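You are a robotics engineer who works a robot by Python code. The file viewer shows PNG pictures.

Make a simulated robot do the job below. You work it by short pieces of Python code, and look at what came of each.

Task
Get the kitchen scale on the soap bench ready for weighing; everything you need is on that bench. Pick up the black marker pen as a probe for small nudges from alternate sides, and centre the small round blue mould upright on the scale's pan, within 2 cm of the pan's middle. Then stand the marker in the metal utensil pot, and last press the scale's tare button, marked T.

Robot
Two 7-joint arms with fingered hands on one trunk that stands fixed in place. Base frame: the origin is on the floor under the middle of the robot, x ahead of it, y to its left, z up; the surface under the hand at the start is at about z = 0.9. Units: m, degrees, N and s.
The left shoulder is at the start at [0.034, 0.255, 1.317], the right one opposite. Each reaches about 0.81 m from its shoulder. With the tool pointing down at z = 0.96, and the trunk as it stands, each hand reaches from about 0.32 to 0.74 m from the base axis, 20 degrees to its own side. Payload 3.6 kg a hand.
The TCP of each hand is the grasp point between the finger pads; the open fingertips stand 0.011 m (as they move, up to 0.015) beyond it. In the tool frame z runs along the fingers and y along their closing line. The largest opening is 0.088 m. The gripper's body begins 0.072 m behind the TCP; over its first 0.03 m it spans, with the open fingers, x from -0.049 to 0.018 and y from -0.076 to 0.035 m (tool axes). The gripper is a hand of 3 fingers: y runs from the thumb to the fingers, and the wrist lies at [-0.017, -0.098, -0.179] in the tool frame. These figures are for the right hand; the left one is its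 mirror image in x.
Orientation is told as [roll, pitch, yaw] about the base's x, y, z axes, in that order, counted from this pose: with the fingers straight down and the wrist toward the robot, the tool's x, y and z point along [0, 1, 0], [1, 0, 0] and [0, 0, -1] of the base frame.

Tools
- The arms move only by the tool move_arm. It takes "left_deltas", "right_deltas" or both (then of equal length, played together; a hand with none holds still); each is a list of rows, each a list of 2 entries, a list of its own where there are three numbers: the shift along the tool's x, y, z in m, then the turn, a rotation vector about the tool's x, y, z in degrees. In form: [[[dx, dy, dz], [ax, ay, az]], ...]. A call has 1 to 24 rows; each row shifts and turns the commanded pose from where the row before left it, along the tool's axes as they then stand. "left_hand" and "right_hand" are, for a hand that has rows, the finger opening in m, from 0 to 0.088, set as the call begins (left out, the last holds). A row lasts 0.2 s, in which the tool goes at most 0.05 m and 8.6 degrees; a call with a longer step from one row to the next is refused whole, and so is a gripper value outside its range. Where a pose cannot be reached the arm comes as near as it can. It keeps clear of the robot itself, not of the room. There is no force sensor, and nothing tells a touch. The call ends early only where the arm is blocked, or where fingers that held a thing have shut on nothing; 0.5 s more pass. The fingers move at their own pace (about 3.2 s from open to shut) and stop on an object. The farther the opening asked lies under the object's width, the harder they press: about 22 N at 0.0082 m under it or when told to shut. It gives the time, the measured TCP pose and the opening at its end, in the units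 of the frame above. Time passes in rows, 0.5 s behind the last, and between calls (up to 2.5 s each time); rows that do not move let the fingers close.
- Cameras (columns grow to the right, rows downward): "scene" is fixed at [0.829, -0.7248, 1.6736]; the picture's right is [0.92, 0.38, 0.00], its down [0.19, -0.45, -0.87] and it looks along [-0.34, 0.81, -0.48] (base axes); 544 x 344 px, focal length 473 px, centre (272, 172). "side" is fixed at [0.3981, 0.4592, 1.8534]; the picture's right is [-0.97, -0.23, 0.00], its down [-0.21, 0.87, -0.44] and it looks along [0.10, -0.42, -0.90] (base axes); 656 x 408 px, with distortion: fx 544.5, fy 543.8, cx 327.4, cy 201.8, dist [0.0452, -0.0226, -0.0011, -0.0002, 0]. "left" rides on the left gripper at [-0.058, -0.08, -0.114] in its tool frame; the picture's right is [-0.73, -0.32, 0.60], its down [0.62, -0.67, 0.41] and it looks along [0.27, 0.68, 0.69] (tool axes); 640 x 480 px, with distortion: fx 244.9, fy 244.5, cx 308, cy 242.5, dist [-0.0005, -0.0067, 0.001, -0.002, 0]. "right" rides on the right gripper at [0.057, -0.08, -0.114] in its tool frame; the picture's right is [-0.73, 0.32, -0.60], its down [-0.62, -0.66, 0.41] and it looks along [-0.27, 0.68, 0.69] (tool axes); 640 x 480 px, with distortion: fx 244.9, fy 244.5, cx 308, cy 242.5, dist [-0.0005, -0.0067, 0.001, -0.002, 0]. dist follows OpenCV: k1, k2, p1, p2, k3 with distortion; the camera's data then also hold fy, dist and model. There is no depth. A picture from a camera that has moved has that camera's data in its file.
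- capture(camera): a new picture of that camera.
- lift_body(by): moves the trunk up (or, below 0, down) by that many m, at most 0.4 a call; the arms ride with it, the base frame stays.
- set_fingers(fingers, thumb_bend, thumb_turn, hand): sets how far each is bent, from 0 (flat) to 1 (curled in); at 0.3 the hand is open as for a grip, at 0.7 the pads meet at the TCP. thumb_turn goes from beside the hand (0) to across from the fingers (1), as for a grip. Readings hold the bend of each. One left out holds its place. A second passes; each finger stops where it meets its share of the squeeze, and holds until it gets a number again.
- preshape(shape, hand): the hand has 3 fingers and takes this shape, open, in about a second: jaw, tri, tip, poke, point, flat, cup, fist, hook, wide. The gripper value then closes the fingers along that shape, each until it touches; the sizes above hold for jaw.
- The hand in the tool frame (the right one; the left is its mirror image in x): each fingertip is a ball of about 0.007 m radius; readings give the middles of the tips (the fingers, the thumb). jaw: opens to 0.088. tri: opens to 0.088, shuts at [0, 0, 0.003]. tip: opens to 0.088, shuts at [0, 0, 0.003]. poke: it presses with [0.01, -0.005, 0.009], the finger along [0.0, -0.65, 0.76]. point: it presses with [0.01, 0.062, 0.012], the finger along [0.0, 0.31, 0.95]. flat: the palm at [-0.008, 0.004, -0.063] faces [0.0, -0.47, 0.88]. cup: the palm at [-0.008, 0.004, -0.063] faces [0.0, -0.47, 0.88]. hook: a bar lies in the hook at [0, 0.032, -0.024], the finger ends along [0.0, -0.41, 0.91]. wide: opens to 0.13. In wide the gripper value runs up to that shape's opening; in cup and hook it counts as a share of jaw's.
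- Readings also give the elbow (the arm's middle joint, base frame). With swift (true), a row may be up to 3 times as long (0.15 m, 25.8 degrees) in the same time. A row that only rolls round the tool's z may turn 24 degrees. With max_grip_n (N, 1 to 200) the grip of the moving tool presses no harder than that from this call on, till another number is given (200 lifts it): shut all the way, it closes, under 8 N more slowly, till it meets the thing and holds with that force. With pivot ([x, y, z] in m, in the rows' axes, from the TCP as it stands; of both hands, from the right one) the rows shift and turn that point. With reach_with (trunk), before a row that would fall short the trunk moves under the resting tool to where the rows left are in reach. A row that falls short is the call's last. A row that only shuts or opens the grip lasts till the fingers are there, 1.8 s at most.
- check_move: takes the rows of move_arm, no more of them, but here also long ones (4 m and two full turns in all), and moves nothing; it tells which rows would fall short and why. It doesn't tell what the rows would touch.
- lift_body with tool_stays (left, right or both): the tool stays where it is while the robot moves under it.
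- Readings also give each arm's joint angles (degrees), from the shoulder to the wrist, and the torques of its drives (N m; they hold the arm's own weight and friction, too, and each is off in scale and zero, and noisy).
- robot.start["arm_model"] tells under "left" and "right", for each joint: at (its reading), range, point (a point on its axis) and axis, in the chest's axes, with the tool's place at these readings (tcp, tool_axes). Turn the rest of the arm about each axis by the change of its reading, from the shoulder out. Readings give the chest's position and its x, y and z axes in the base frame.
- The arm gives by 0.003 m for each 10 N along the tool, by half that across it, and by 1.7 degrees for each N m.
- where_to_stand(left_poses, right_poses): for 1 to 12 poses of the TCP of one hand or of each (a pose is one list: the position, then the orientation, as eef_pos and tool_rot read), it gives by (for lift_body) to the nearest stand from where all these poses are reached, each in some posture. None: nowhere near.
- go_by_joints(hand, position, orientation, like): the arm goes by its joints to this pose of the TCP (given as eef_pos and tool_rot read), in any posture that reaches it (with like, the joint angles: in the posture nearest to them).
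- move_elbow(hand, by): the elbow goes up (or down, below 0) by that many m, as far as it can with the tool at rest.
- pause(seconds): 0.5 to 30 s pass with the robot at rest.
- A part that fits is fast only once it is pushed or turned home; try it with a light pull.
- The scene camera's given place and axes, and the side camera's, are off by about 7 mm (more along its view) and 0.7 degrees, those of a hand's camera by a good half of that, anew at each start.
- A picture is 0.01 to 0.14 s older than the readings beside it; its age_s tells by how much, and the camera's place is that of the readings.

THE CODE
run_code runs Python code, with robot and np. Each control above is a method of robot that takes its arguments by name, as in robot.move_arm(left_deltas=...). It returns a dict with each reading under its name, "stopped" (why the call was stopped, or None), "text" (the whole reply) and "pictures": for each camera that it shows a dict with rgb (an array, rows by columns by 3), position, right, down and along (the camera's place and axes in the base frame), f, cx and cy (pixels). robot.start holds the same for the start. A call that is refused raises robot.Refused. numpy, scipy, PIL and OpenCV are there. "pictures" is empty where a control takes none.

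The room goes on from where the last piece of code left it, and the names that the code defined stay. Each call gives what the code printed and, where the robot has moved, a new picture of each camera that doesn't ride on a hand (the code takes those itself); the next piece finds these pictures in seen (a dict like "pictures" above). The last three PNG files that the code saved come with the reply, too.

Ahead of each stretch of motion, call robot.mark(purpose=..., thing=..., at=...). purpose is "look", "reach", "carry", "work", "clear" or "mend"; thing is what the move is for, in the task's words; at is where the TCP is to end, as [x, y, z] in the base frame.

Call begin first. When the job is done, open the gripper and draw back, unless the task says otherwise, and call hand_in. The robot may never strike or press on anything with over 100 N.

Request:
begin()

```text
The code runs in /workdir/runs/start0.
clock: 0.0
left_eef_pos: [0.3893, 0.4205, 1.288]
left_tool_rot: [-0.1, 0.1, 0.0]
left_width: 0.0878
left_shape: jaw
left_bend: [0.3, 0.3, 0.97]
left_fingertips: [[-0.0096, 0.0505, 0.0029], [0.0099, 0.0506, 0.0034], [0.0002, -0.0508, 0.0011]]
left_joint angles: [43.7, 73.4, -0.1, 121.0, 77.9, -102.2, 30.4]
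left_joint torques: [4.34, 8.68, 5.77, -1.26, -0.3, 0.4, 0.06]
left_elbow: [0.1143, 0.5555, 1.2705]
right_eef_pos: [0.5195, -0.0266, 1.2753]
right_tool_rot: [-0.1, 0.2, -0.1]
right_width: 0.0878
right_shape: jaw
right_bend: [0.3, 0.3, 0.97]
right_fingertips: [[0.0103, 0.0509, 0.0029], [-0.0098, 0.0506, 0.0027], [0.0005, -0.0503, 0.0011]]
right_joint angles: [112.2, 16.8, -90.3, 92.1, -106.5, 85.5, -104.0]
right_joint torques: [14.86, 0.18, 5.86, -0.61, -0.52, -0.22, 0.09]
right_elbow: [0.321, -0.3179, 1.4203]
trunk travel left (down, up): [-0.459, 0.298]
chest position: [0.0177, 0.0024, 1.3169]
chest axes: [[0.9992, 0.0004, -0.0394], [-0.0004, 1.0, -0.0011], [0.0394, 0.0012, 0.9992]]
at 0 s; pictures: scene, side
```

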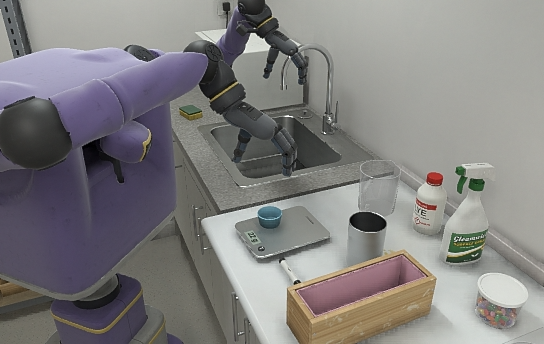

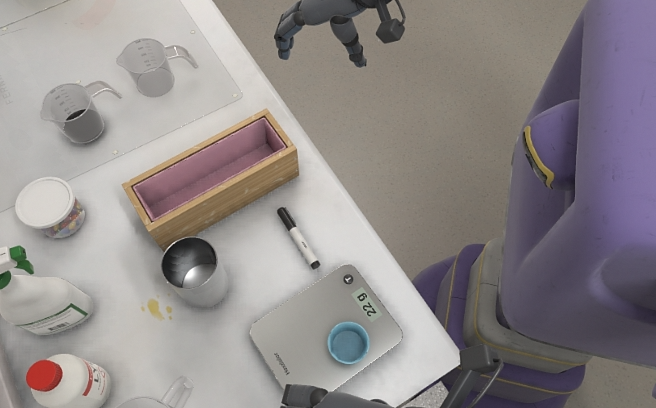

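```python
from PIL import Image
import cv2
print(robot.start.keys())
print(robot.start['text'])
print(robot.start['arm_model'])
P=robot.start['pictures']
for k,v in P.items():
    print(k,{a:(b if a!='rgb' else b.shape) for a,b in v.items()})
def up(pic,name,box=None,s=3):
    im=Image.fromarray(pic['rgb'])
    if box: im=im.crop(box)
    im=im.resize((int(im.width*s),int(im.height*s)),Image.BICUBIC)
    im.save(name)
up(P['side'],'side.png',s=2.5)
up(P['scene'],'scene.png',s=3)
```

```text
dict_keys(['stopped', 'text', 'clock', 'left_eef_pos', 'left_tool_rot', 'left_width', 'left_shape', 'left_bend', 'left_fingertips', 'left_joint angles', 'left_joint torques', 'left_elbow', 'right_eef_pos', 'right_tool_rot', 'right_width', 'right_shape', 'right_bend', 'right_fingertips', 'right_joint angles', 'right_joint torques', 'right_elbow', 'trunk travel left (down, up)', 'chest position', 'chest axes', 'pictures', 'arm_model'])
clock: 0.0
left_eef_pos: [0.3893, 0.4205, 1.288]
left_tool_rot: [-0.1, 0.1, 0.0]
left_width: 0.0878
left_shape: jaw
left_bend: [0.3, 0.3, 0.97]
left_fingertips: [[-0.0096, 0.0505, 0.0029], [0.0099, 0.0506, 0.0034], [0.0002, -0.0508, 0.0011]]
left_joint angles: [43.7, 73.4, -0.1, 121.0, 77.9, -102.2, 30.4]
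left_joint torques: [4.34, 8.68, 5.77, -1.26, -0.3, 0.4, 0.06]
left_elbow: [0.1143, 0.5555, 1.2705]
right_eef_pos: [0.5195, -0.0266, 1.2753]
right_tool_rot: [-0.1, 0.2, -0.1]
right_width: 0.0878
right_shape: jaw
right_bend: [0.3, 0.3, 0.97]
right_fingertips: [[0.0103, 0.0509, 0.0029], [-0.0098, 0.0506, 0.0027], [0.0005, -0.0503, 0.0011]]
right_joint angles: [112.2, 16.8, -90.3, 92.1, -106.5, 85.5, -104.0]
right_joint torques: [14.86, 0.18, 5.86, -0.61, -0.52, -0.22, 0.09]
right_elbow: [0.321, -0.3179, 1.4203]
trunk travel left (down, up): [-0.459, 0.298]
chest position: [0.0177, 0.0024, 1.3169]
chest axes: [[0.9992, 0.0004, -0.0394], [-0.0004, 1.0, -0.0011], [0.0394, 0.0012, 0.9992]]
{'left': {'at': [43.67, 73.43, -0.14, 121.0, 77.89, -102.21, 30.38], 'range': [[-66.0, 170.0], [-23.0, 147.0], [-147.0, 147.0], [2.0, 144.0], [-164.0, 164.0], [-115.0, 115.0], [-172.0, 172.0]], 'point': [[0.0165, 0.1851, 0.001], [0.0165, 0.2531, 0.001], [0.035, 0.3428, -0.0181], [0.0992, 0.5522, -0.0427], [0.1628, 0.5305, 0.0268], [0.2642, 0.4336, 0.1634], [0.2991, 0.4336, 0.1209]], 'axis': [[0.0, -1.0, -0.0011], [0.7215, -0.0008, 0.6924], [-0.1975, -0.9587, 0.2047], [0.6619, -0.2844, -0.6936], [-0.5182, 0.495, -0.6975], [-0.3907, -0.8624, -0.3218], [-0.634, -0.0013, 0.7734]], 'slides': [False, False, False, False, False, False, False], 'tcp': [0.3693, 0.4171, -0.0114], 'tool_axes': [[-0.0005, 1.0, 0.0013], [0.9992, 0.0004, 0.0409], [0.0409, 0.0013, -0.9992]]}, 'right': {'at': [112.24, 16.78, -90.32, 92.13, -106.46, 85.45, -103.95], 'range': [[-66.0, 170.0], [-23.0, 147.0], [-147.0, 147.0], [2.0, 144.0], [-164.0, 164.0], [-115.0, 115.0], [-172.0, 172.0]], 'point': [[0.0165, -0.1881, 0.0005], [0.0165, -0.2561, 0.0005], [0.0994, -0.2832, 0.0346], [0.3006, -0.3184, 0.1172], [0.3484, -0.2366, 0.1365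], [0.3946, -0.0472, 0.1545], [0.4295, -0.0471, 0.112]], 'axis': [[0.0, -1.0, -0.0011], [0.3809, 0.0011, -0.9246], [0.8853, -0.2891, 0.3643], [-0.3794, 0.0042, 0.9252], [0.2359, 0.9674, 0.0923], [-0.7505, 0.2417, -0.615], [0.634, 0.0011, -0.7733]], 'slides': [False, False, False, False, False, False, False], 'tcp': [0.4997, -0.0302, -0.0202], 'tool_axes': [[-0.0002, 1.0, 0.0012], [0.9992, 0.0002, 0.041], [0.041, 0.0013, -0.9992]]}}
scene {'position': array([ 0.829 , -0.7248,  1.6736]), 'right': array([0.9236, 0.3832, 0.    ]), 'down': array([ 0.1858, -0.4477, -0.8747]), 'along': array([-0.3352,  0.8079, -0.4847]), 'f': 472.6, 'cx': 272.0, 'cy': 172.0, 'age_s': 0.06, 'rgb': (344, 544, 3)}
right {'position': array([0.4388, 0.0304, 1.3891]), 'right': array([ 0.3195, -0.7333,  0.6001]), 'down': array([-0.6652, -0.6246, -0.4092]), 'along': array([ 0.6749, -0.2685, -0.6873]), 'f': 244.9, 'cx': 308.0, 'cy': 242.5, 'fy': 244.5, 'dist': array([-0.0005, -0.0067,  0.001 , -0.002 ,  0.    ]), 'model': 'radial', 'age_s': 0.033, 'rgb': (480, 640, 3)}
left {'position': array([0.3097, 0.3621, 1.4018]), 'right': array([-0.3183, -0.7356, -0.5979]), 'down': array([-0.6658,  0.6224, -0.4114]), 'along': array([ 0.6747,  0.2671, -0.688 ]), 'f': 244.9, 'cx': 308.0, 'cy': 242.5, 'fy': 244.5, 'dist': array([-0.0005, -0.0067,  0.001 , -0.002 ,  0.    ]), 'model': 'radial', 'age_s': 0.023, 'rgb': (480, 640, 3)}
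side {'position': array([0.3981, 0.4592, 1.8534]), 'right': array([-0.9721, -0.2347,  0.    ]), 'down': array([-0.2112,  0.8747, -0.4362]), 'along': array([ 0.1024, -0.424 , -0.8998]), 'f': 544.5, 'cx': 327.4, 'cy': 201.8, 'fy': 543.8, 'dist': array([ 0.0452, -0.0226, -0.0011, -0.0002,  0.    ]), 'model': 'radial', 'age_s': 0.073, 'rgb': (408, 656, 3)}
at 0 s; pictures: side.png, scene.png
```

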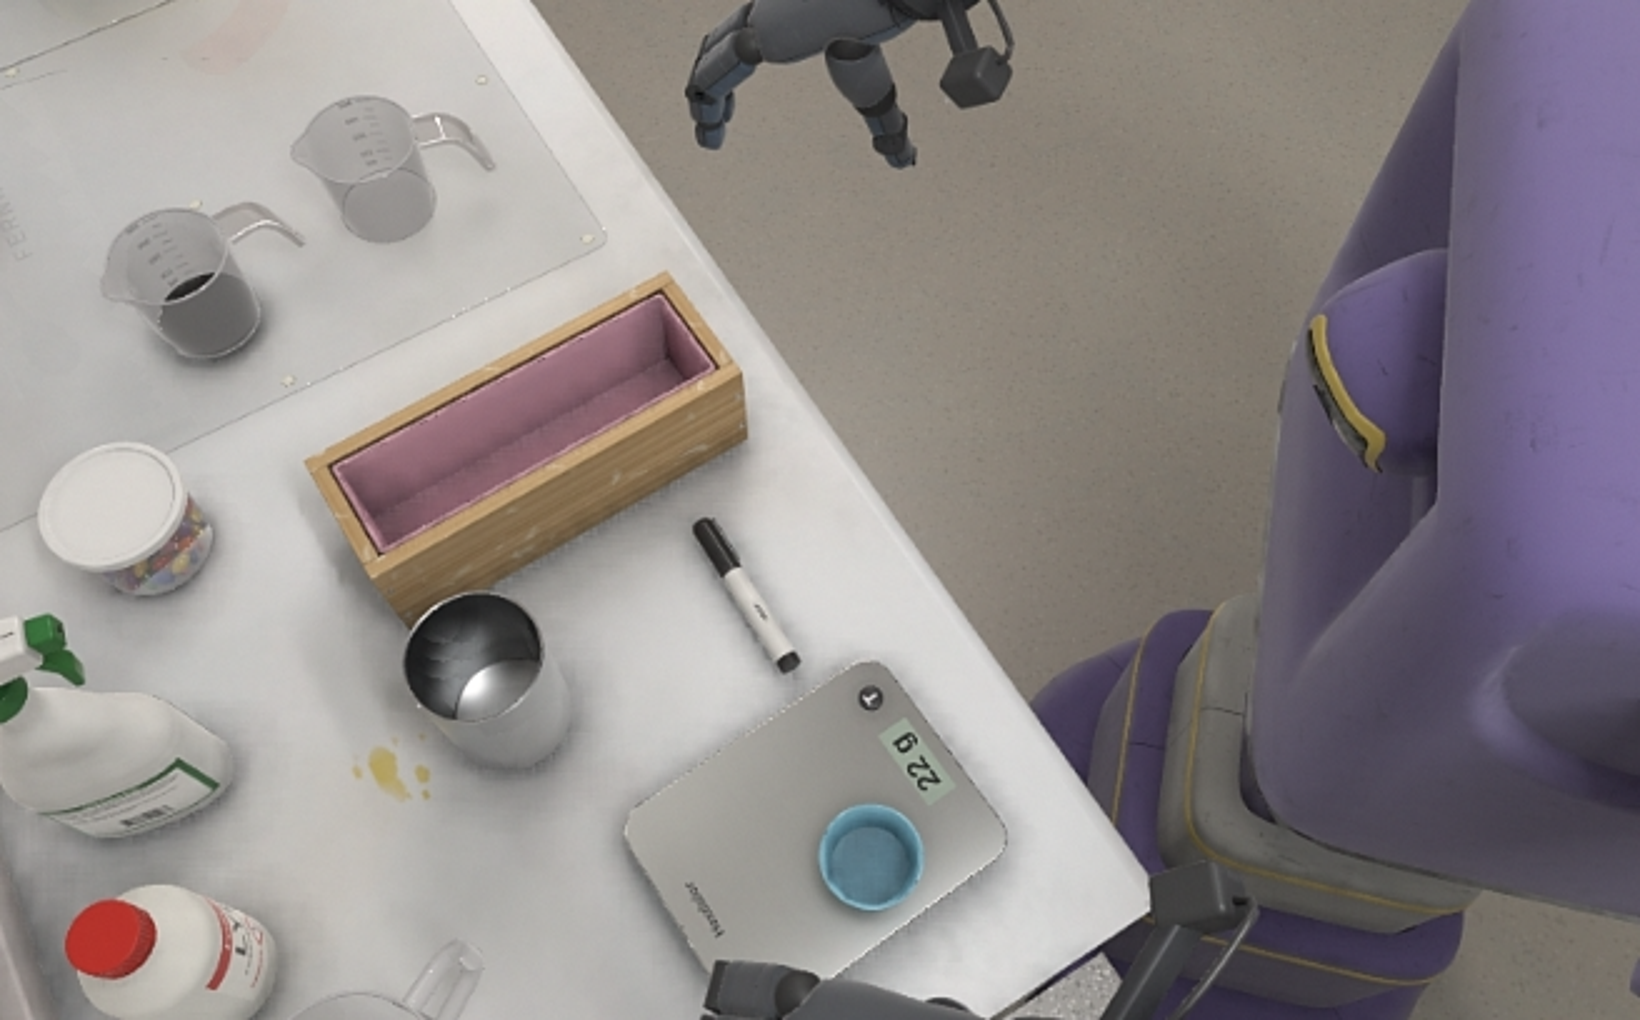

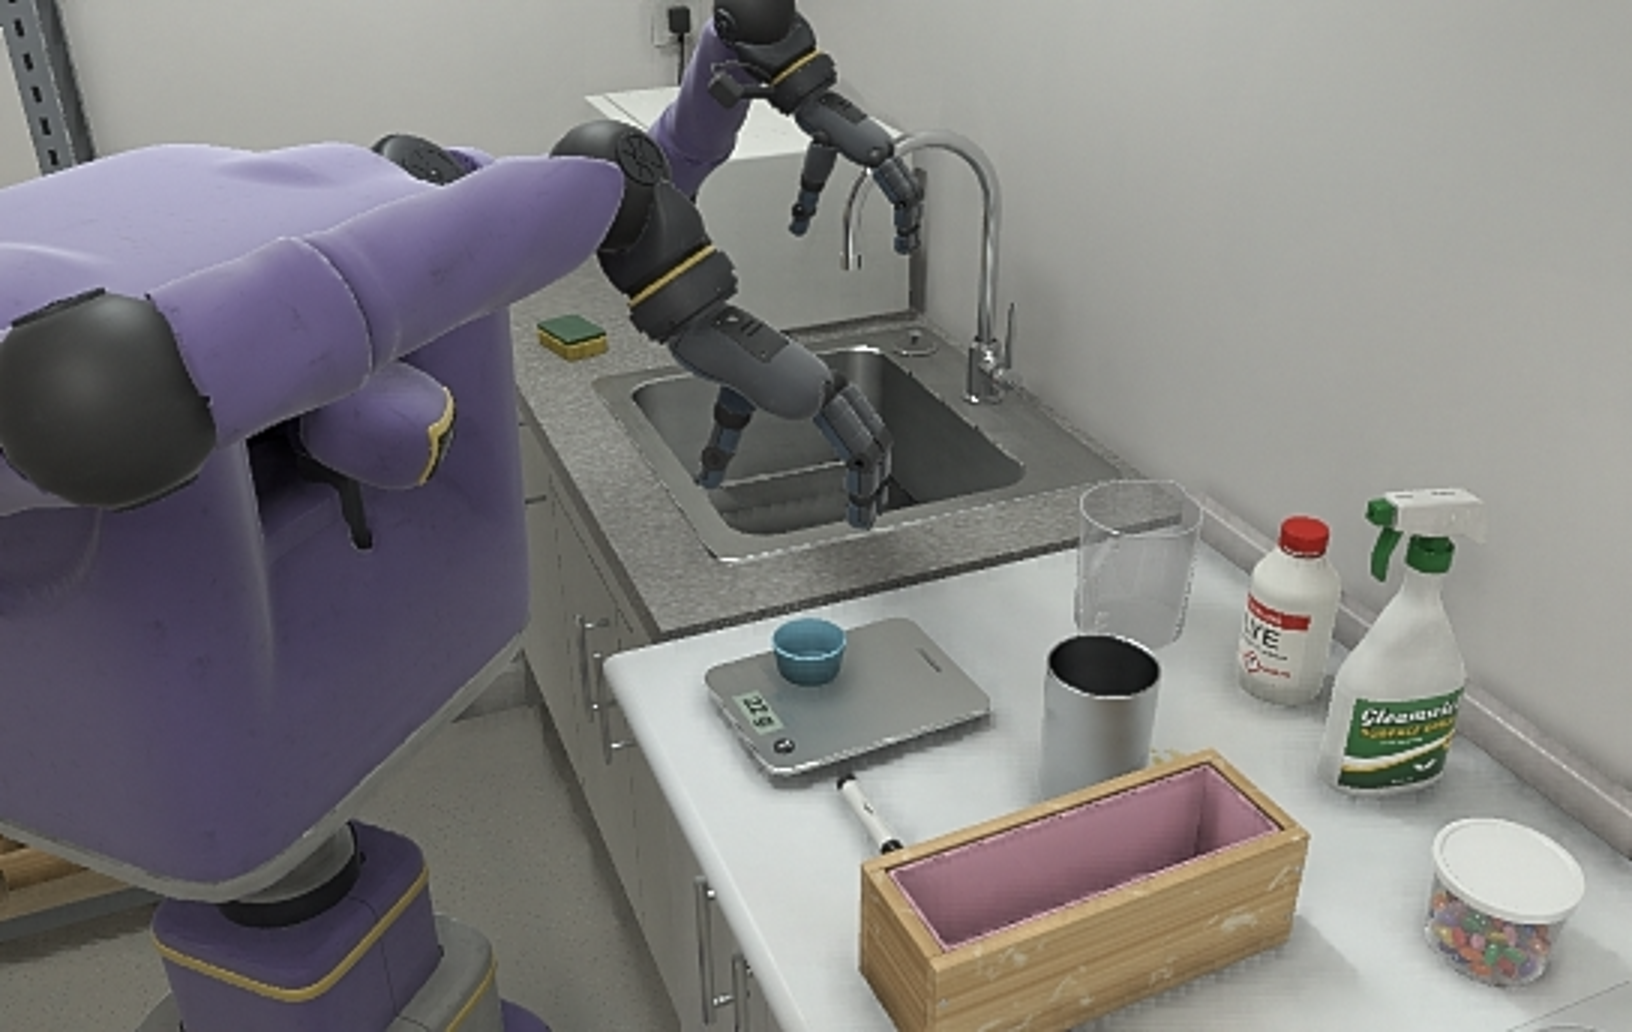

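```python
up(P['right'],'r.png',s=2)
up(P['left'],'l.png',s=2)
up(P['side'],'side.png',box=(230,190,430,408),s=6)
```

```text
at 0 s; pictures: r.png, l.png, side.png
```

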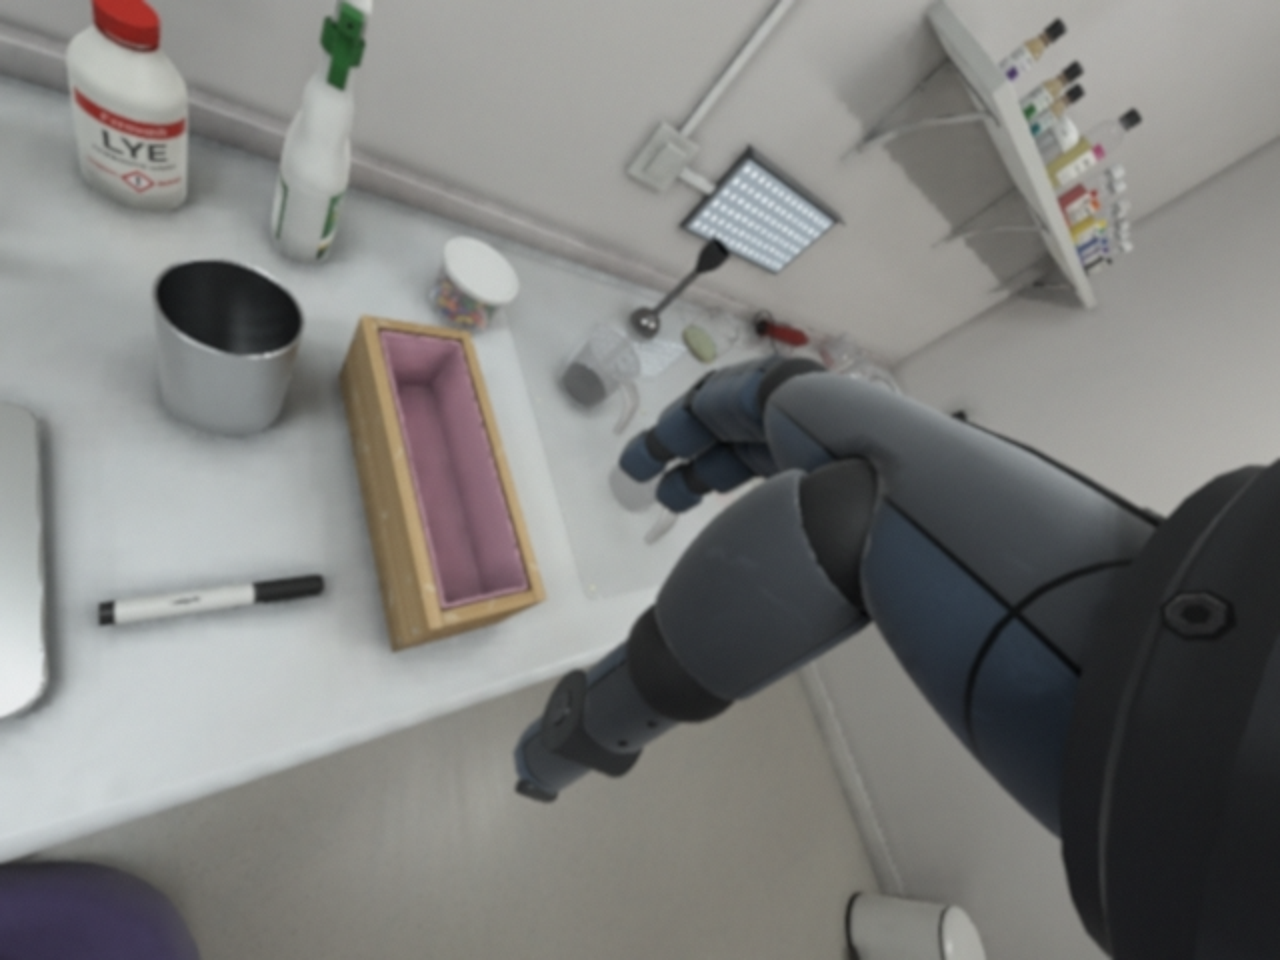

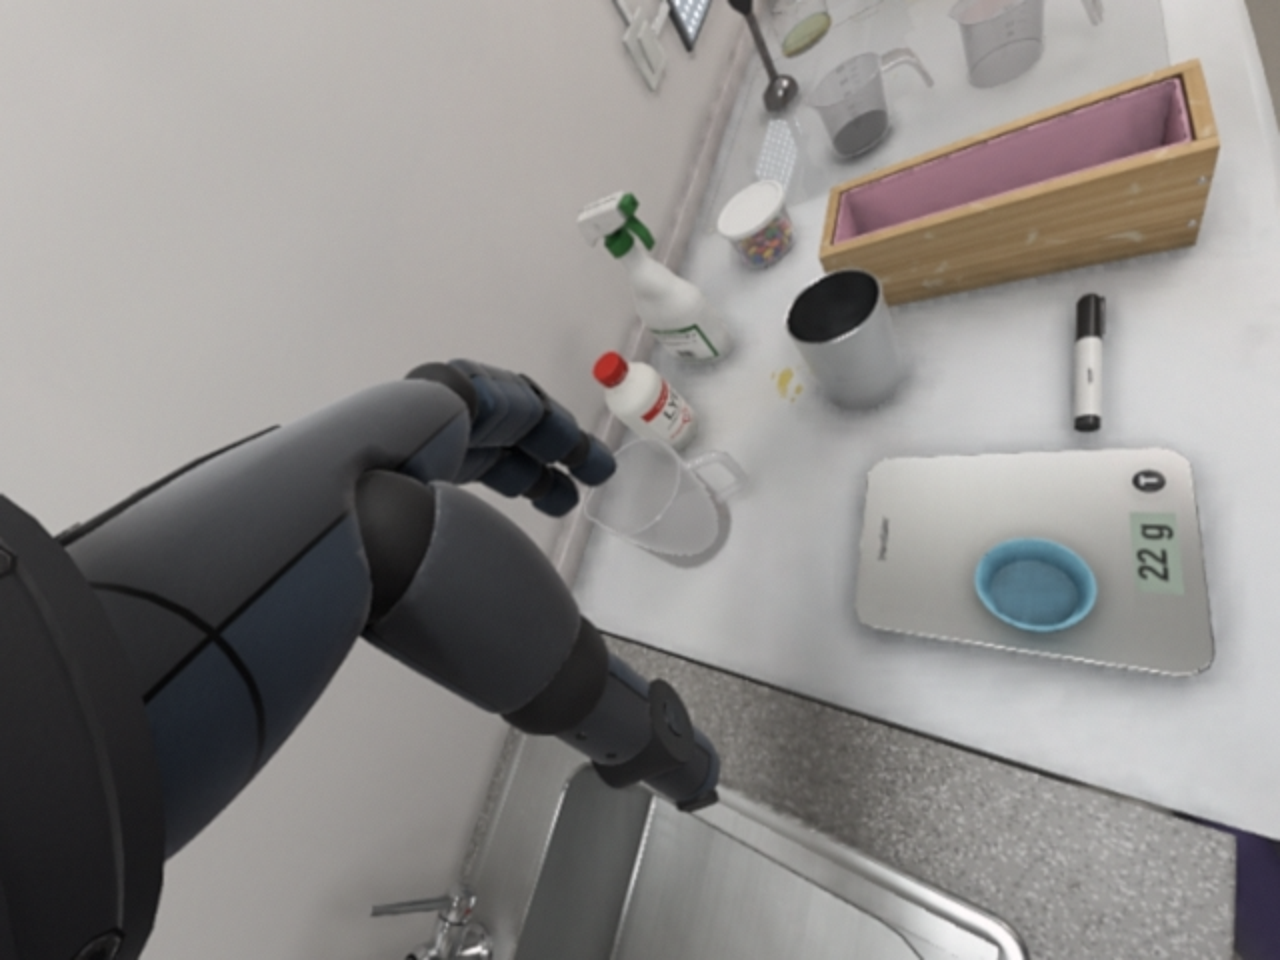

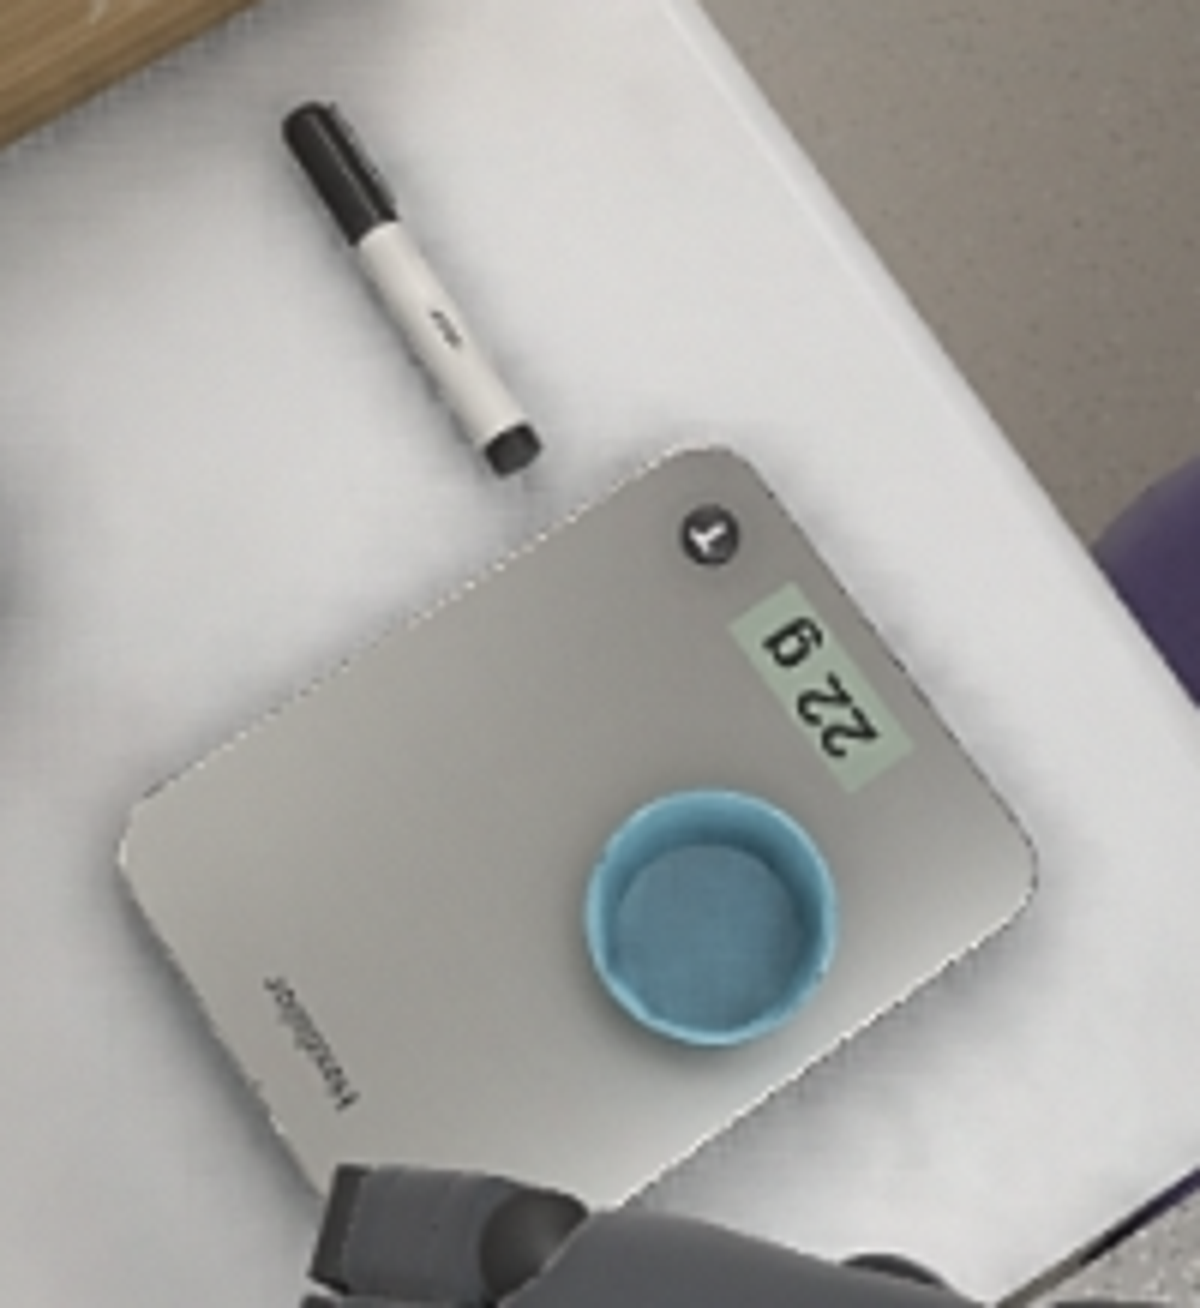

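```python
from PIL import ImageDraw
def crop(pic,name,box,s=6,pts=None,grid=10):
    im=Image.fromarray(pic['rgb']).crop(box)
    im=im.resize((int(im.width*s),int(im.height*s)),Image.BICUBIC)
    d=ImageDraw.Draw(im)
    # ticks at pixel coordinates (pixel centre convention)
    if grid:
        for x in range((box[0]//grid+1)*grid,box[2],grid):
            X=(x-box[0]+0.5)*s; d.line([X,0,X,8],fill=(255,0,0)); 
            if x%(2*grid)==0: d.text((X+2,8),str(x),fill=(255,0,0))
        for y in range((box[1]//grid+1)*grid,box[3],grid):
            Y=(y-box[1]+0.5)*s; d.line([0,Y,8,Y],fill=(255,0,0)); 
            if y%(2*grid)==0: d.text((10,Y-4),str(y),fill=(255,0,0))
    if pts is not None:
        for p in pts:
            X=(p[0]-box[0]+0.5)*s;Y=(p[1]-box[1]+0.5)*s
            d.ellipse([X-2,Y-2,X+2,Y+2],fill=(255,0,0))
    im.save(name)
crop(P['scene'],'a.png',(225,195,405,305),s=8)
crop(P['left'],'b.png',(380,120,620,350),s=5)
crop(P['right'],'c.png',(0,120,280,370),s=5)
```

```text
at 0 s; pictures: a.png, b.png, c.png
```

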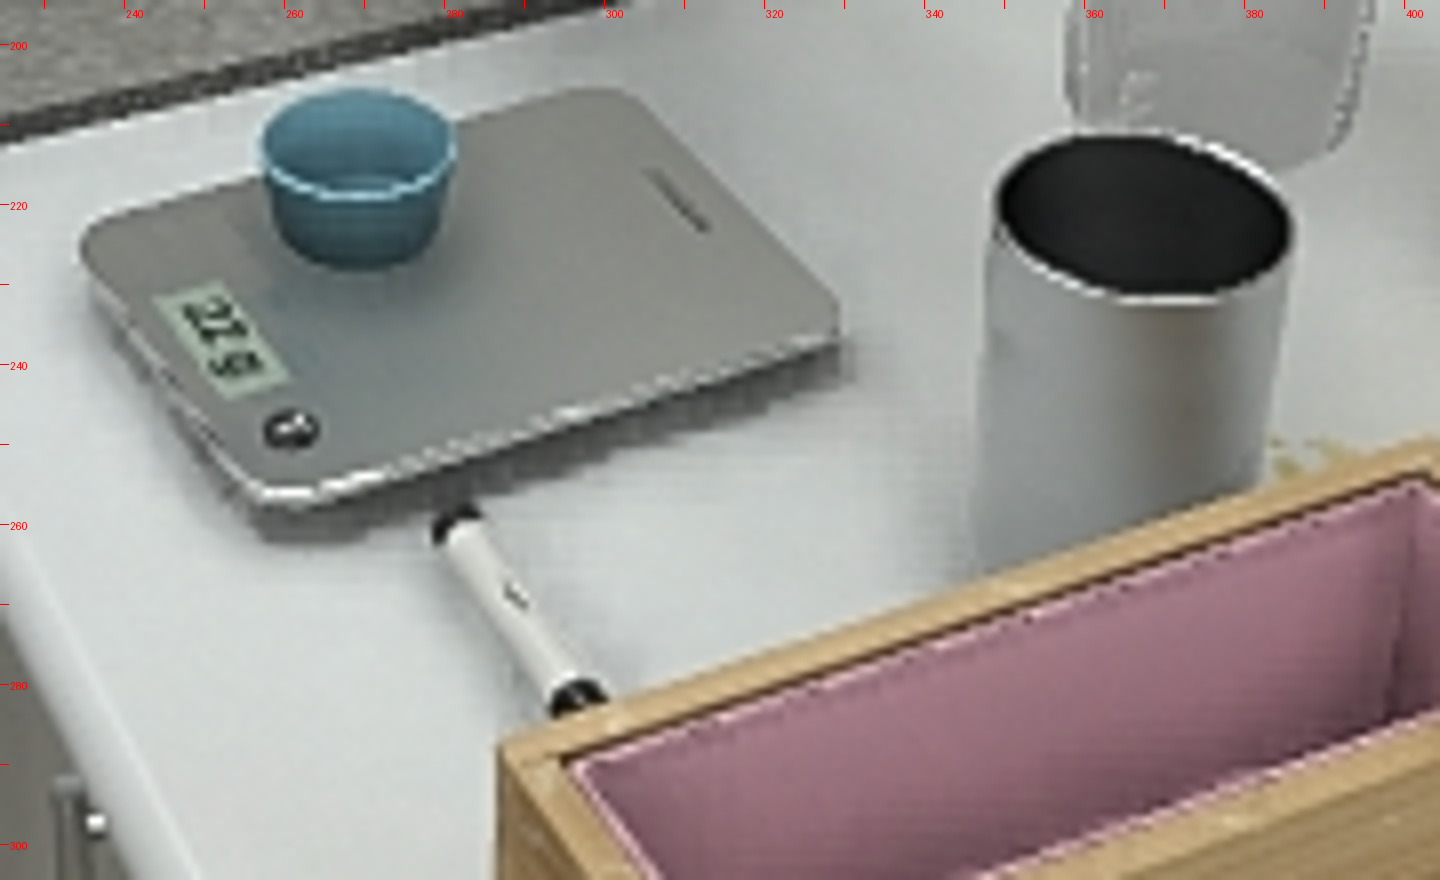

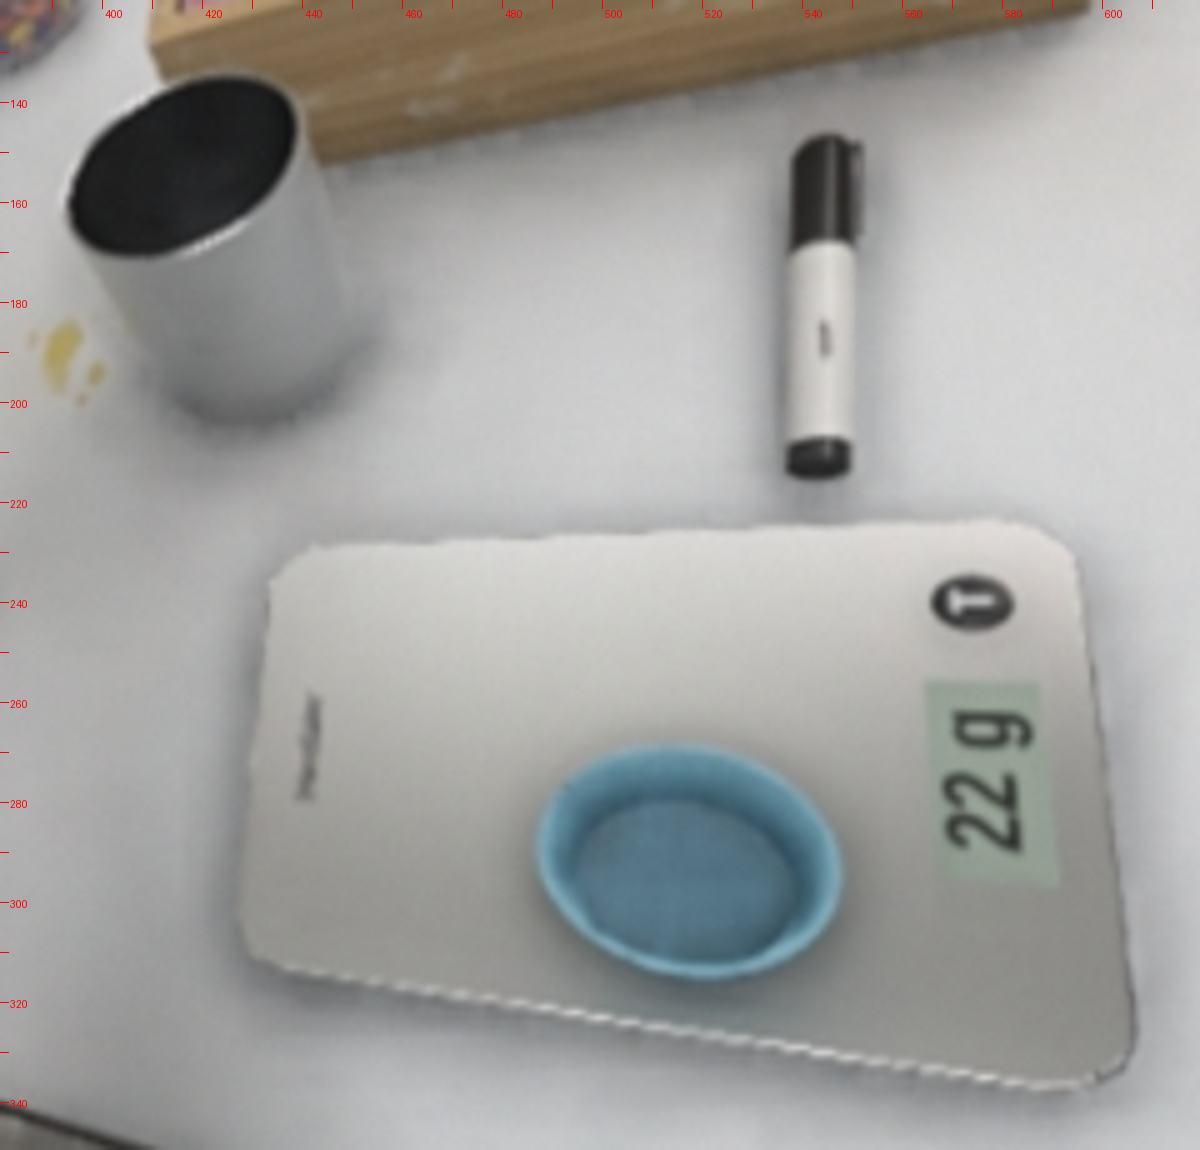

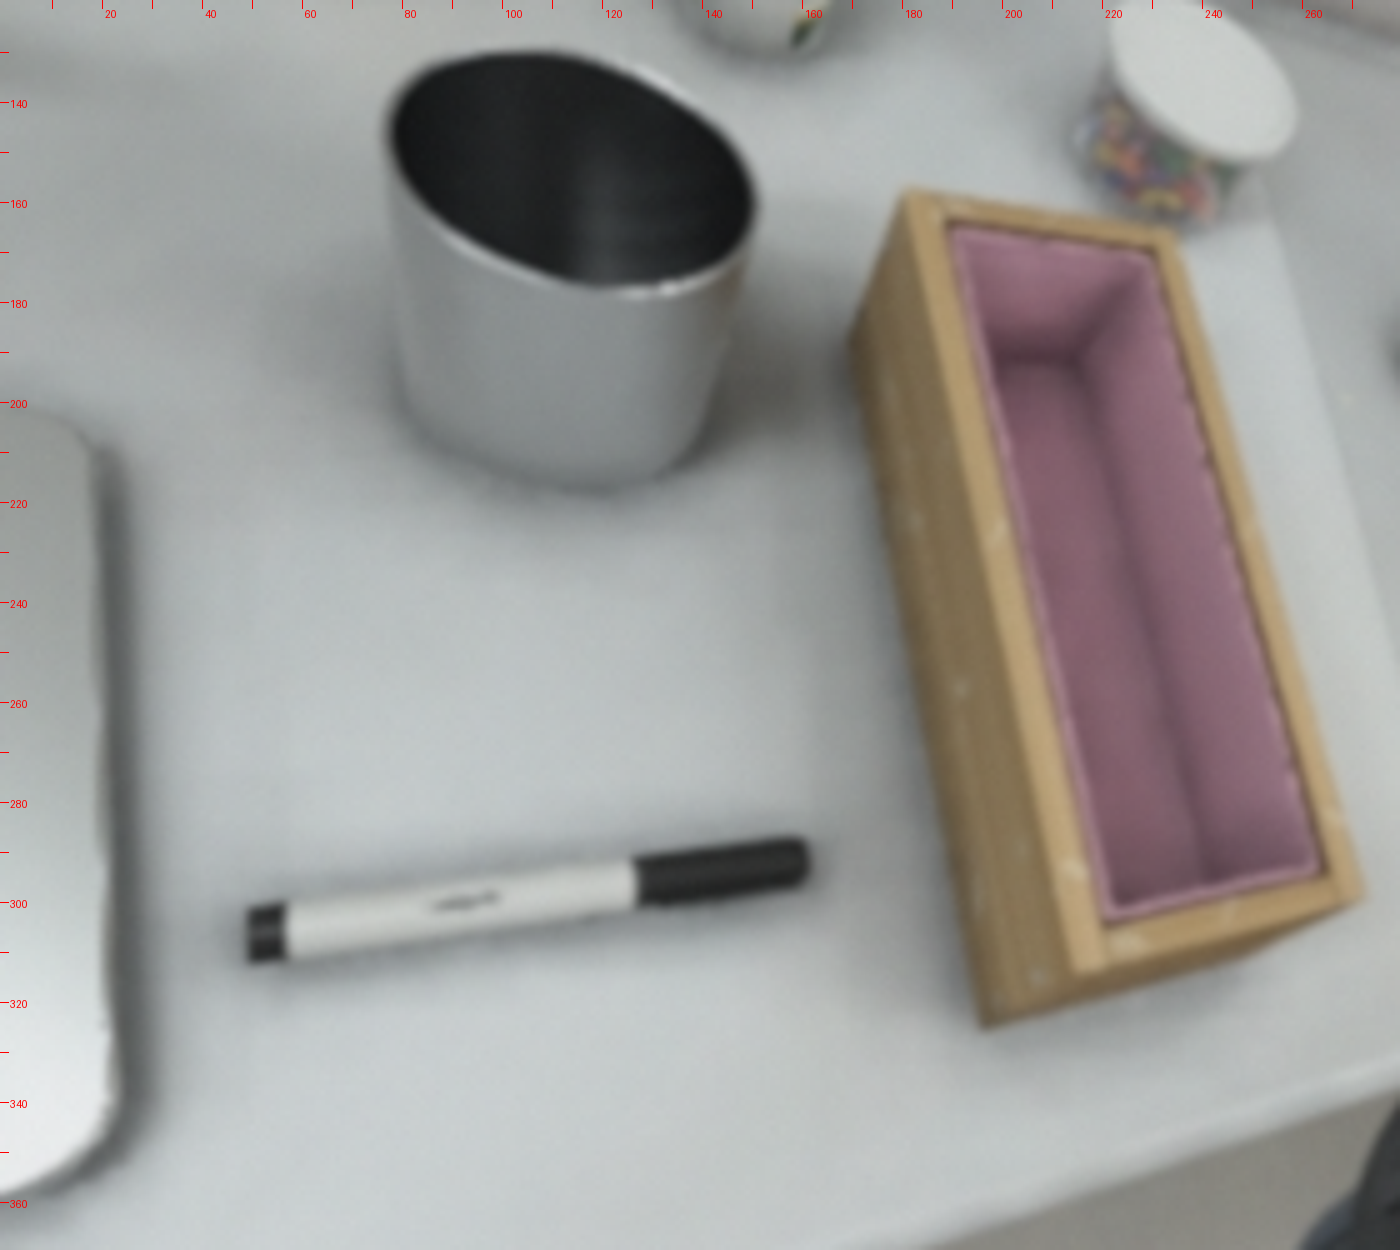

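```python
from scipy.spatial.transform import Rotation as Rot
from scipy.optimize import least_squares
def camR(p): 
    R=np.array([p['right'],p['down'],p['along']],float).T
    u,s,vt=np.linalg.svd(R); return u@vt
corr={k:np.zeros(6) for k in P}
def campose(p,c):
    R=camR(p); return np.array(p['position'])+R@c[:3], R@Rot.from_rotvec(c[3:]).as_matrix()
def KD(p):
    K=np.array([[p['f'],0,p['cx']],[0,p.get('fy',p['f']),p['cy']],[0,0,1.]]); D=np.array(p.get('dist',np.zeros(5)),float); return K,D
def proj(p,X,c):
    t,R=campose(p,c); X=np.atleast_2d(X); Xc=(X-t)@R
    K,D=KD(p); x=Xc[:,0]/Xc[:,2]; y=Xc[:,1]/Xc[:,2]; r2=x*x+y*y
    rad=1+D[0]*r2+D[1]*r2**2+D[4]*r2**3
    xd=x*rad+2*D[2]*x*y+D[3]*(r2+2*x*x); yd=y*rad+D[2]*(r2+2*y*y)+2*D[3]*x*y
    return np.stack([K[0,0]*xd+K[0,2],K[1,1]*yd+K[1,2]],1)
def ray(p,uv,c):
    t,R=campose(p,c); K,D=KD(p)
    n=cv2.undistortPoints(np.array(uv,float).reshape(-1,1,2),K,D).reshape(-1,2)
    d=np.c_[n,np.ones(len(n))]@R.T
    return t,d/np.linalg.norm(d,axis=1,keepdims=True)
def onz(p,uv,z,c):
    t,d=ray(p,uv,c); return t+d*((z-t[2])/d[:,2])[:,None]
def Z(b,s): return lambda X,Y:(X/s+b[0]-0.5,Y/s+b[1]-0.5)
s6=Z((230,190),6); s25=Z((0,0),2.5); c8=Z((225,195),8); c3=Z((0,0),3); l5=Z((380,120),5); l2=Z((0,0),2); r5=Z((0,120),5); r2=Z((0,0),2)
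obs={
'T':dict(side=s6(710,535),scene=c8(291,428),left=l5(972,602)),
'd1':dict(side=s6(793,581),scene=c8(226,400),left=l5(1038,682)),
'd2':dict(side=s6(729,627),scene=c8(293,381),left=l5(923,681)),
'd3':dict(side=s6(855,792),scene=c8(217,281),left=l5(940,881)),
'd4':dict(side=s6(915,745),scene=c8(152,298),left=l5(1060,888)),
'label':dict(side=s6(447,328),scene=c8(515,595),left=l5(825,339),right=r5(466,902)),
'mould':dict(side=s6(711,917),scene=c8(358,143),left=l5(689,861)),
'logo':dict(side=s6(310,1043),scene=c8(678,200),left=l5(309,747)),
'pot':dict(side=s25(473,657),scene=c8(1144,215),left=l5(183,165),right=r5(572,170)),
'bRm':dict(side=s25(667,271),scene=c3(937,968),left=l2(1198,60),right=r5(1364,898)),
'bRp':dict(side=s25(742,371),scene=c8(497,747),left=l2(1219,146),right=r5(1078,975)),
'bFm':dict(side=s25(305,461),scene=c3(1310,833),left=l2(832,188),right=r5(1177,231)),
'bFp':dict(side=s25(372,577),scene=c3(1213,748),left=l2(821,258),right=r5(906,187)),
'bBot':dict(side=s25(747,437),scene=c3(861,968),left=l2(1195,243),right=r5(984,1029)),
'stain':dict(side=s25(385,768),left=l5(62,355)),
'lyecap':dict(side=s25(104,938),scene=c3(1305,527),left=l2(607,367)),
'tub':dict(side=s25(110,506),scene=c3(1508,866),left=l2(751,208),right=r2(481,270)),
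}
def tri(views):
    A=np.zeros((3,3));b=np.zeros(3)
    for p,uv,c in views:
        t,d=ray(p,[uv],c); d=d[0]; M=np.eye(3)-np.outer(d,d); A+=M;b+=M@t
    return np.linalg.solve(A,b)
names=list(obs); cams=['scene','side','left','right']
X0=np.array([tri([(P[k],uv,corr[k]) for k,uv in obs[n].items()]) for n in names])
def res(x):
    cs={k:x[6*i:6*i+6] for i,k in enumerate(cams)}; X=x[24:].reshape(-1,3); r=[]
    for n,Xi in zip(names,X):
        w=1/0.6 if n not in('pot','tub','lyecap','mould') else 1/1.2
        for k,uv in obs[n].items(): r+=list((proj(P[k],Xi,cs[k])[0]-uv)*w)
    for k in cams:
        f=1 if k in('scene','side') else 0.55
        r+=list(cs[k][:3]/(np.array([.004,.004,.007])*f))+list(cs[k][3:]/np.radians(0.45*f))
    return np.array(r)
sol=least_squares(res,np.r_[np.zeros(24),X0.ravel()],loss='soft_l1')
for i,k in enumerate(cams):
    corr[k]=sol.x[6*i:6*i+6]; print(k,np.round(corr[k][:3]*1000,1),np.round(np.degrees(corr[k][3:]),2))
W=dict(zip(names,sol.x[24:].reshape(-1,3)))
np.set_printoptions(precision=4,suppress=True,linewidth=150)
for n,x0 in zip(names,X0): print(n,x0,W[n],{k:np.round(proj(P[k],W[n],corr[k])[0]-uv,1).tolist() for k,uv in obs[n].items()})
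```

```text
scene [-0.9  0.5  1.1] [0.08 0.13 0.41]
side [ 0.5  0.7 -3.2] [-0.12  0.04  0.19]
left [-0.2 -0.5 -0.4] [-0.01 -0.05 -0.23]
right [-0.2  0.   1.1] [ 0.01 -0.02 -0.04]
T [0.4317 0.1588 0.913 ] [0.4316 0.1601 0.9144] {'side': [0.1, -0.1], 'scene': [0.1, 0.0], 'left': [-0.1, 0.0]}
d1 [0.4049 0.1663 0.9109] [0.4048 0.1678 0.9126] {'side': [-0.0, -0.1], 'scene': [-0.1, -0.0], 'left': [-0.1, 0.1]}
d2 [0.4208 0.1844 0.9106] [0.4207 0.1859 0.9121] {'side': [-0.2, -0.2], 'scene': [-0.1, -0.1], 'left': [0.0, 0.2]}
d3 [0.3748 0.2248 0.9111] [0.3749 0.2266 0.9126] {'side': [-0.4, 0.5], 'scene': [-0.1, -0.0], 'left': [0.3, -0.2]}
d4 [0.3597 0.2069 0.9117] [0.3597 0.2086 0.9132] {'side': [0.2, 0.2], 'scene': [0.2, 0.1], 'left': [0.1, -0.2]}
label [0.5257 0.1128 0.9116] [0.5258 0.1135 0.9125] {'side': [-0.3, -0.1], 'scene': [0.1, -0.1], 'left': [0.1, 0.1], 'right': [-0.1, 0.1]}
mould [0.4061 0.2747 0.9446] [0.4059 0.2758 0.9451] {'side': [0.7, -0.3], 'scene': [-0.4, 0.3], 'left': [-0.8, -0.1]}
logo [0.5075 0.3285 0.914 ] [0.5084 0.33   0.914 ] {'side': [0.2, 0.1], 'scene': [0.8, -0.1], 'left': [0.2, -0.0]}
pot [0.682  0.2254 1.0209] [0.6822 0.2262 1.0205] {'side': [0.8, -0.0], 'scene': [-0.4, -0.3], 'left': [-0.6, 1.0], 'right': [1.3, -0.3]}
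bRm [ 0.6528 -0.1077  0.9974] [ 0.6523 -0.1068  0.9984] {'side': [0.1, 0.3], 'scene': [-0.0, 0.1], 'left': [-0.0, -0.2], 'right': [-0.1, -0.1]}
bRp [ 0.5756 -0.0367  0.9952] [ 0.5753 -0.0358  0.9963] {'side': [-0.2, 0.1], 'scene': [0.0, -0.0], 'left': [0.2, 0.0], 'right': [-0.0, -0.0]}
bFm [0.8551 0.1082 0.9992] [0.8556 0.1083 0.9987] {'side': [-0.0, -0.4], 'scene': [-0.0, 0.1], 'left': [0.1, 0.2], 'right': [-0.3, -0.2]}
bFp [0.7771 0.181  0.9977] [0.7777 0.1813 0.9972] {'side': [-0.1, -0.0], 'scene': [-0.3, 0.1], 'left': [-0.5, -0.3], 'right': [-0.1, 0.3]}
bBot [ 0.576  -0.0357  0.8968] [ 0.5755 -0.035   0.8984] {'side': [0.2, -0.4], 'scene': [-0.1, -0.1], 'left': [-0.2, 0.3], 'right': [0.1, 0.0]}
stain [0.7613 0.2839 0.8882] [0.7591 0.2853 0.8935] {'side': [-0.1, 0.5], 'left': [0.4, -0.7]}
lyecap [0.8087 0.439  1.0631] [0.8112 0.4404 1.0615] {'side': [0.2, 0.0], 'scene': [0.2, 0.1], 'left': [-0.2, -0.1]}
tub [0.9887 0.1613 0.9703] [0.9903 0.162  0.9689] {'side': [0.7, -0.4], 'scene': [0.2, -0.0], 'left': [-0.7, 1.1], 'right': [0.5, -0.4]}
at 0 s; pictures: none, as the robot has not moved
```

```python
def ortho(p,c,z,xr,yr,name=None,res=0.0004,marks=(),circles=()):
    # image: up=+x, left=+y
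    xs=np.arange(xr[1],xr[0],-res); ys=np.arange(yr[1],yr[0],-res)
    Xg,Yg=np.meshgrid(xs,ys,indexing='ij')
    uv=proj(p,np.c_[Xg.ravel(),Yg.ravel(),np.full(Xg.size,z)],c).astype(np.float32)
    im=cv2.remap(p['rgb'],uv[:,0].reshape(Xg.shape),uv[:,1].reshape(Xg.shape),cv2.INTER_CUBIC)
    I=Image.fromarray(im); d=ImageDraw.Draw(I)
    f=lambda x,y:((yr[1]-y)/res,(xr[1]-x)/res)
    for x in np.arange(np.ceil(xr[0]/0.05)*0.05,xr[1],0.05):
        for y in np.arange(np.ceil(yr[0]/0.05)*0.05,yr[1],0.05):
            u,v=f(x,y); d.line([u-4,v,u+4,v],fill=(255,0,0)); d.line([u,v-4,u,v+4],fill=(255,0,0)); d.text((u+3,v+2),'%.2f,%.2f'%(x,y),fill=(200,0,0))
    for m in marks:
        u,v=f(m[0],m[1]); d.ellipse([u-3,v-3,u+3,v+3],fill=(0,200,0))
    for m in circles:
        u,v=f(m[0],m[1]); r=m[2]/res; d.ellipse([u-r,v-r,u+r,v+r],outline=(255,255,0))
    if name: I.save(name)
    return im
ortho(P['side'],corr['side'],0.913,(0.28,0.66),(0.0,0.42),'a.png');
ortho(P['left'],corr['left'],0.913,(0.28,0.66),(0.0,0.42),'b.png');
ortho(P['right'],corr['right'],0.905,(0.28,0.66),(0.0,0.42),'c.png');
```

```text
at 0 s; pictures: a.png, b.png, c.png
```

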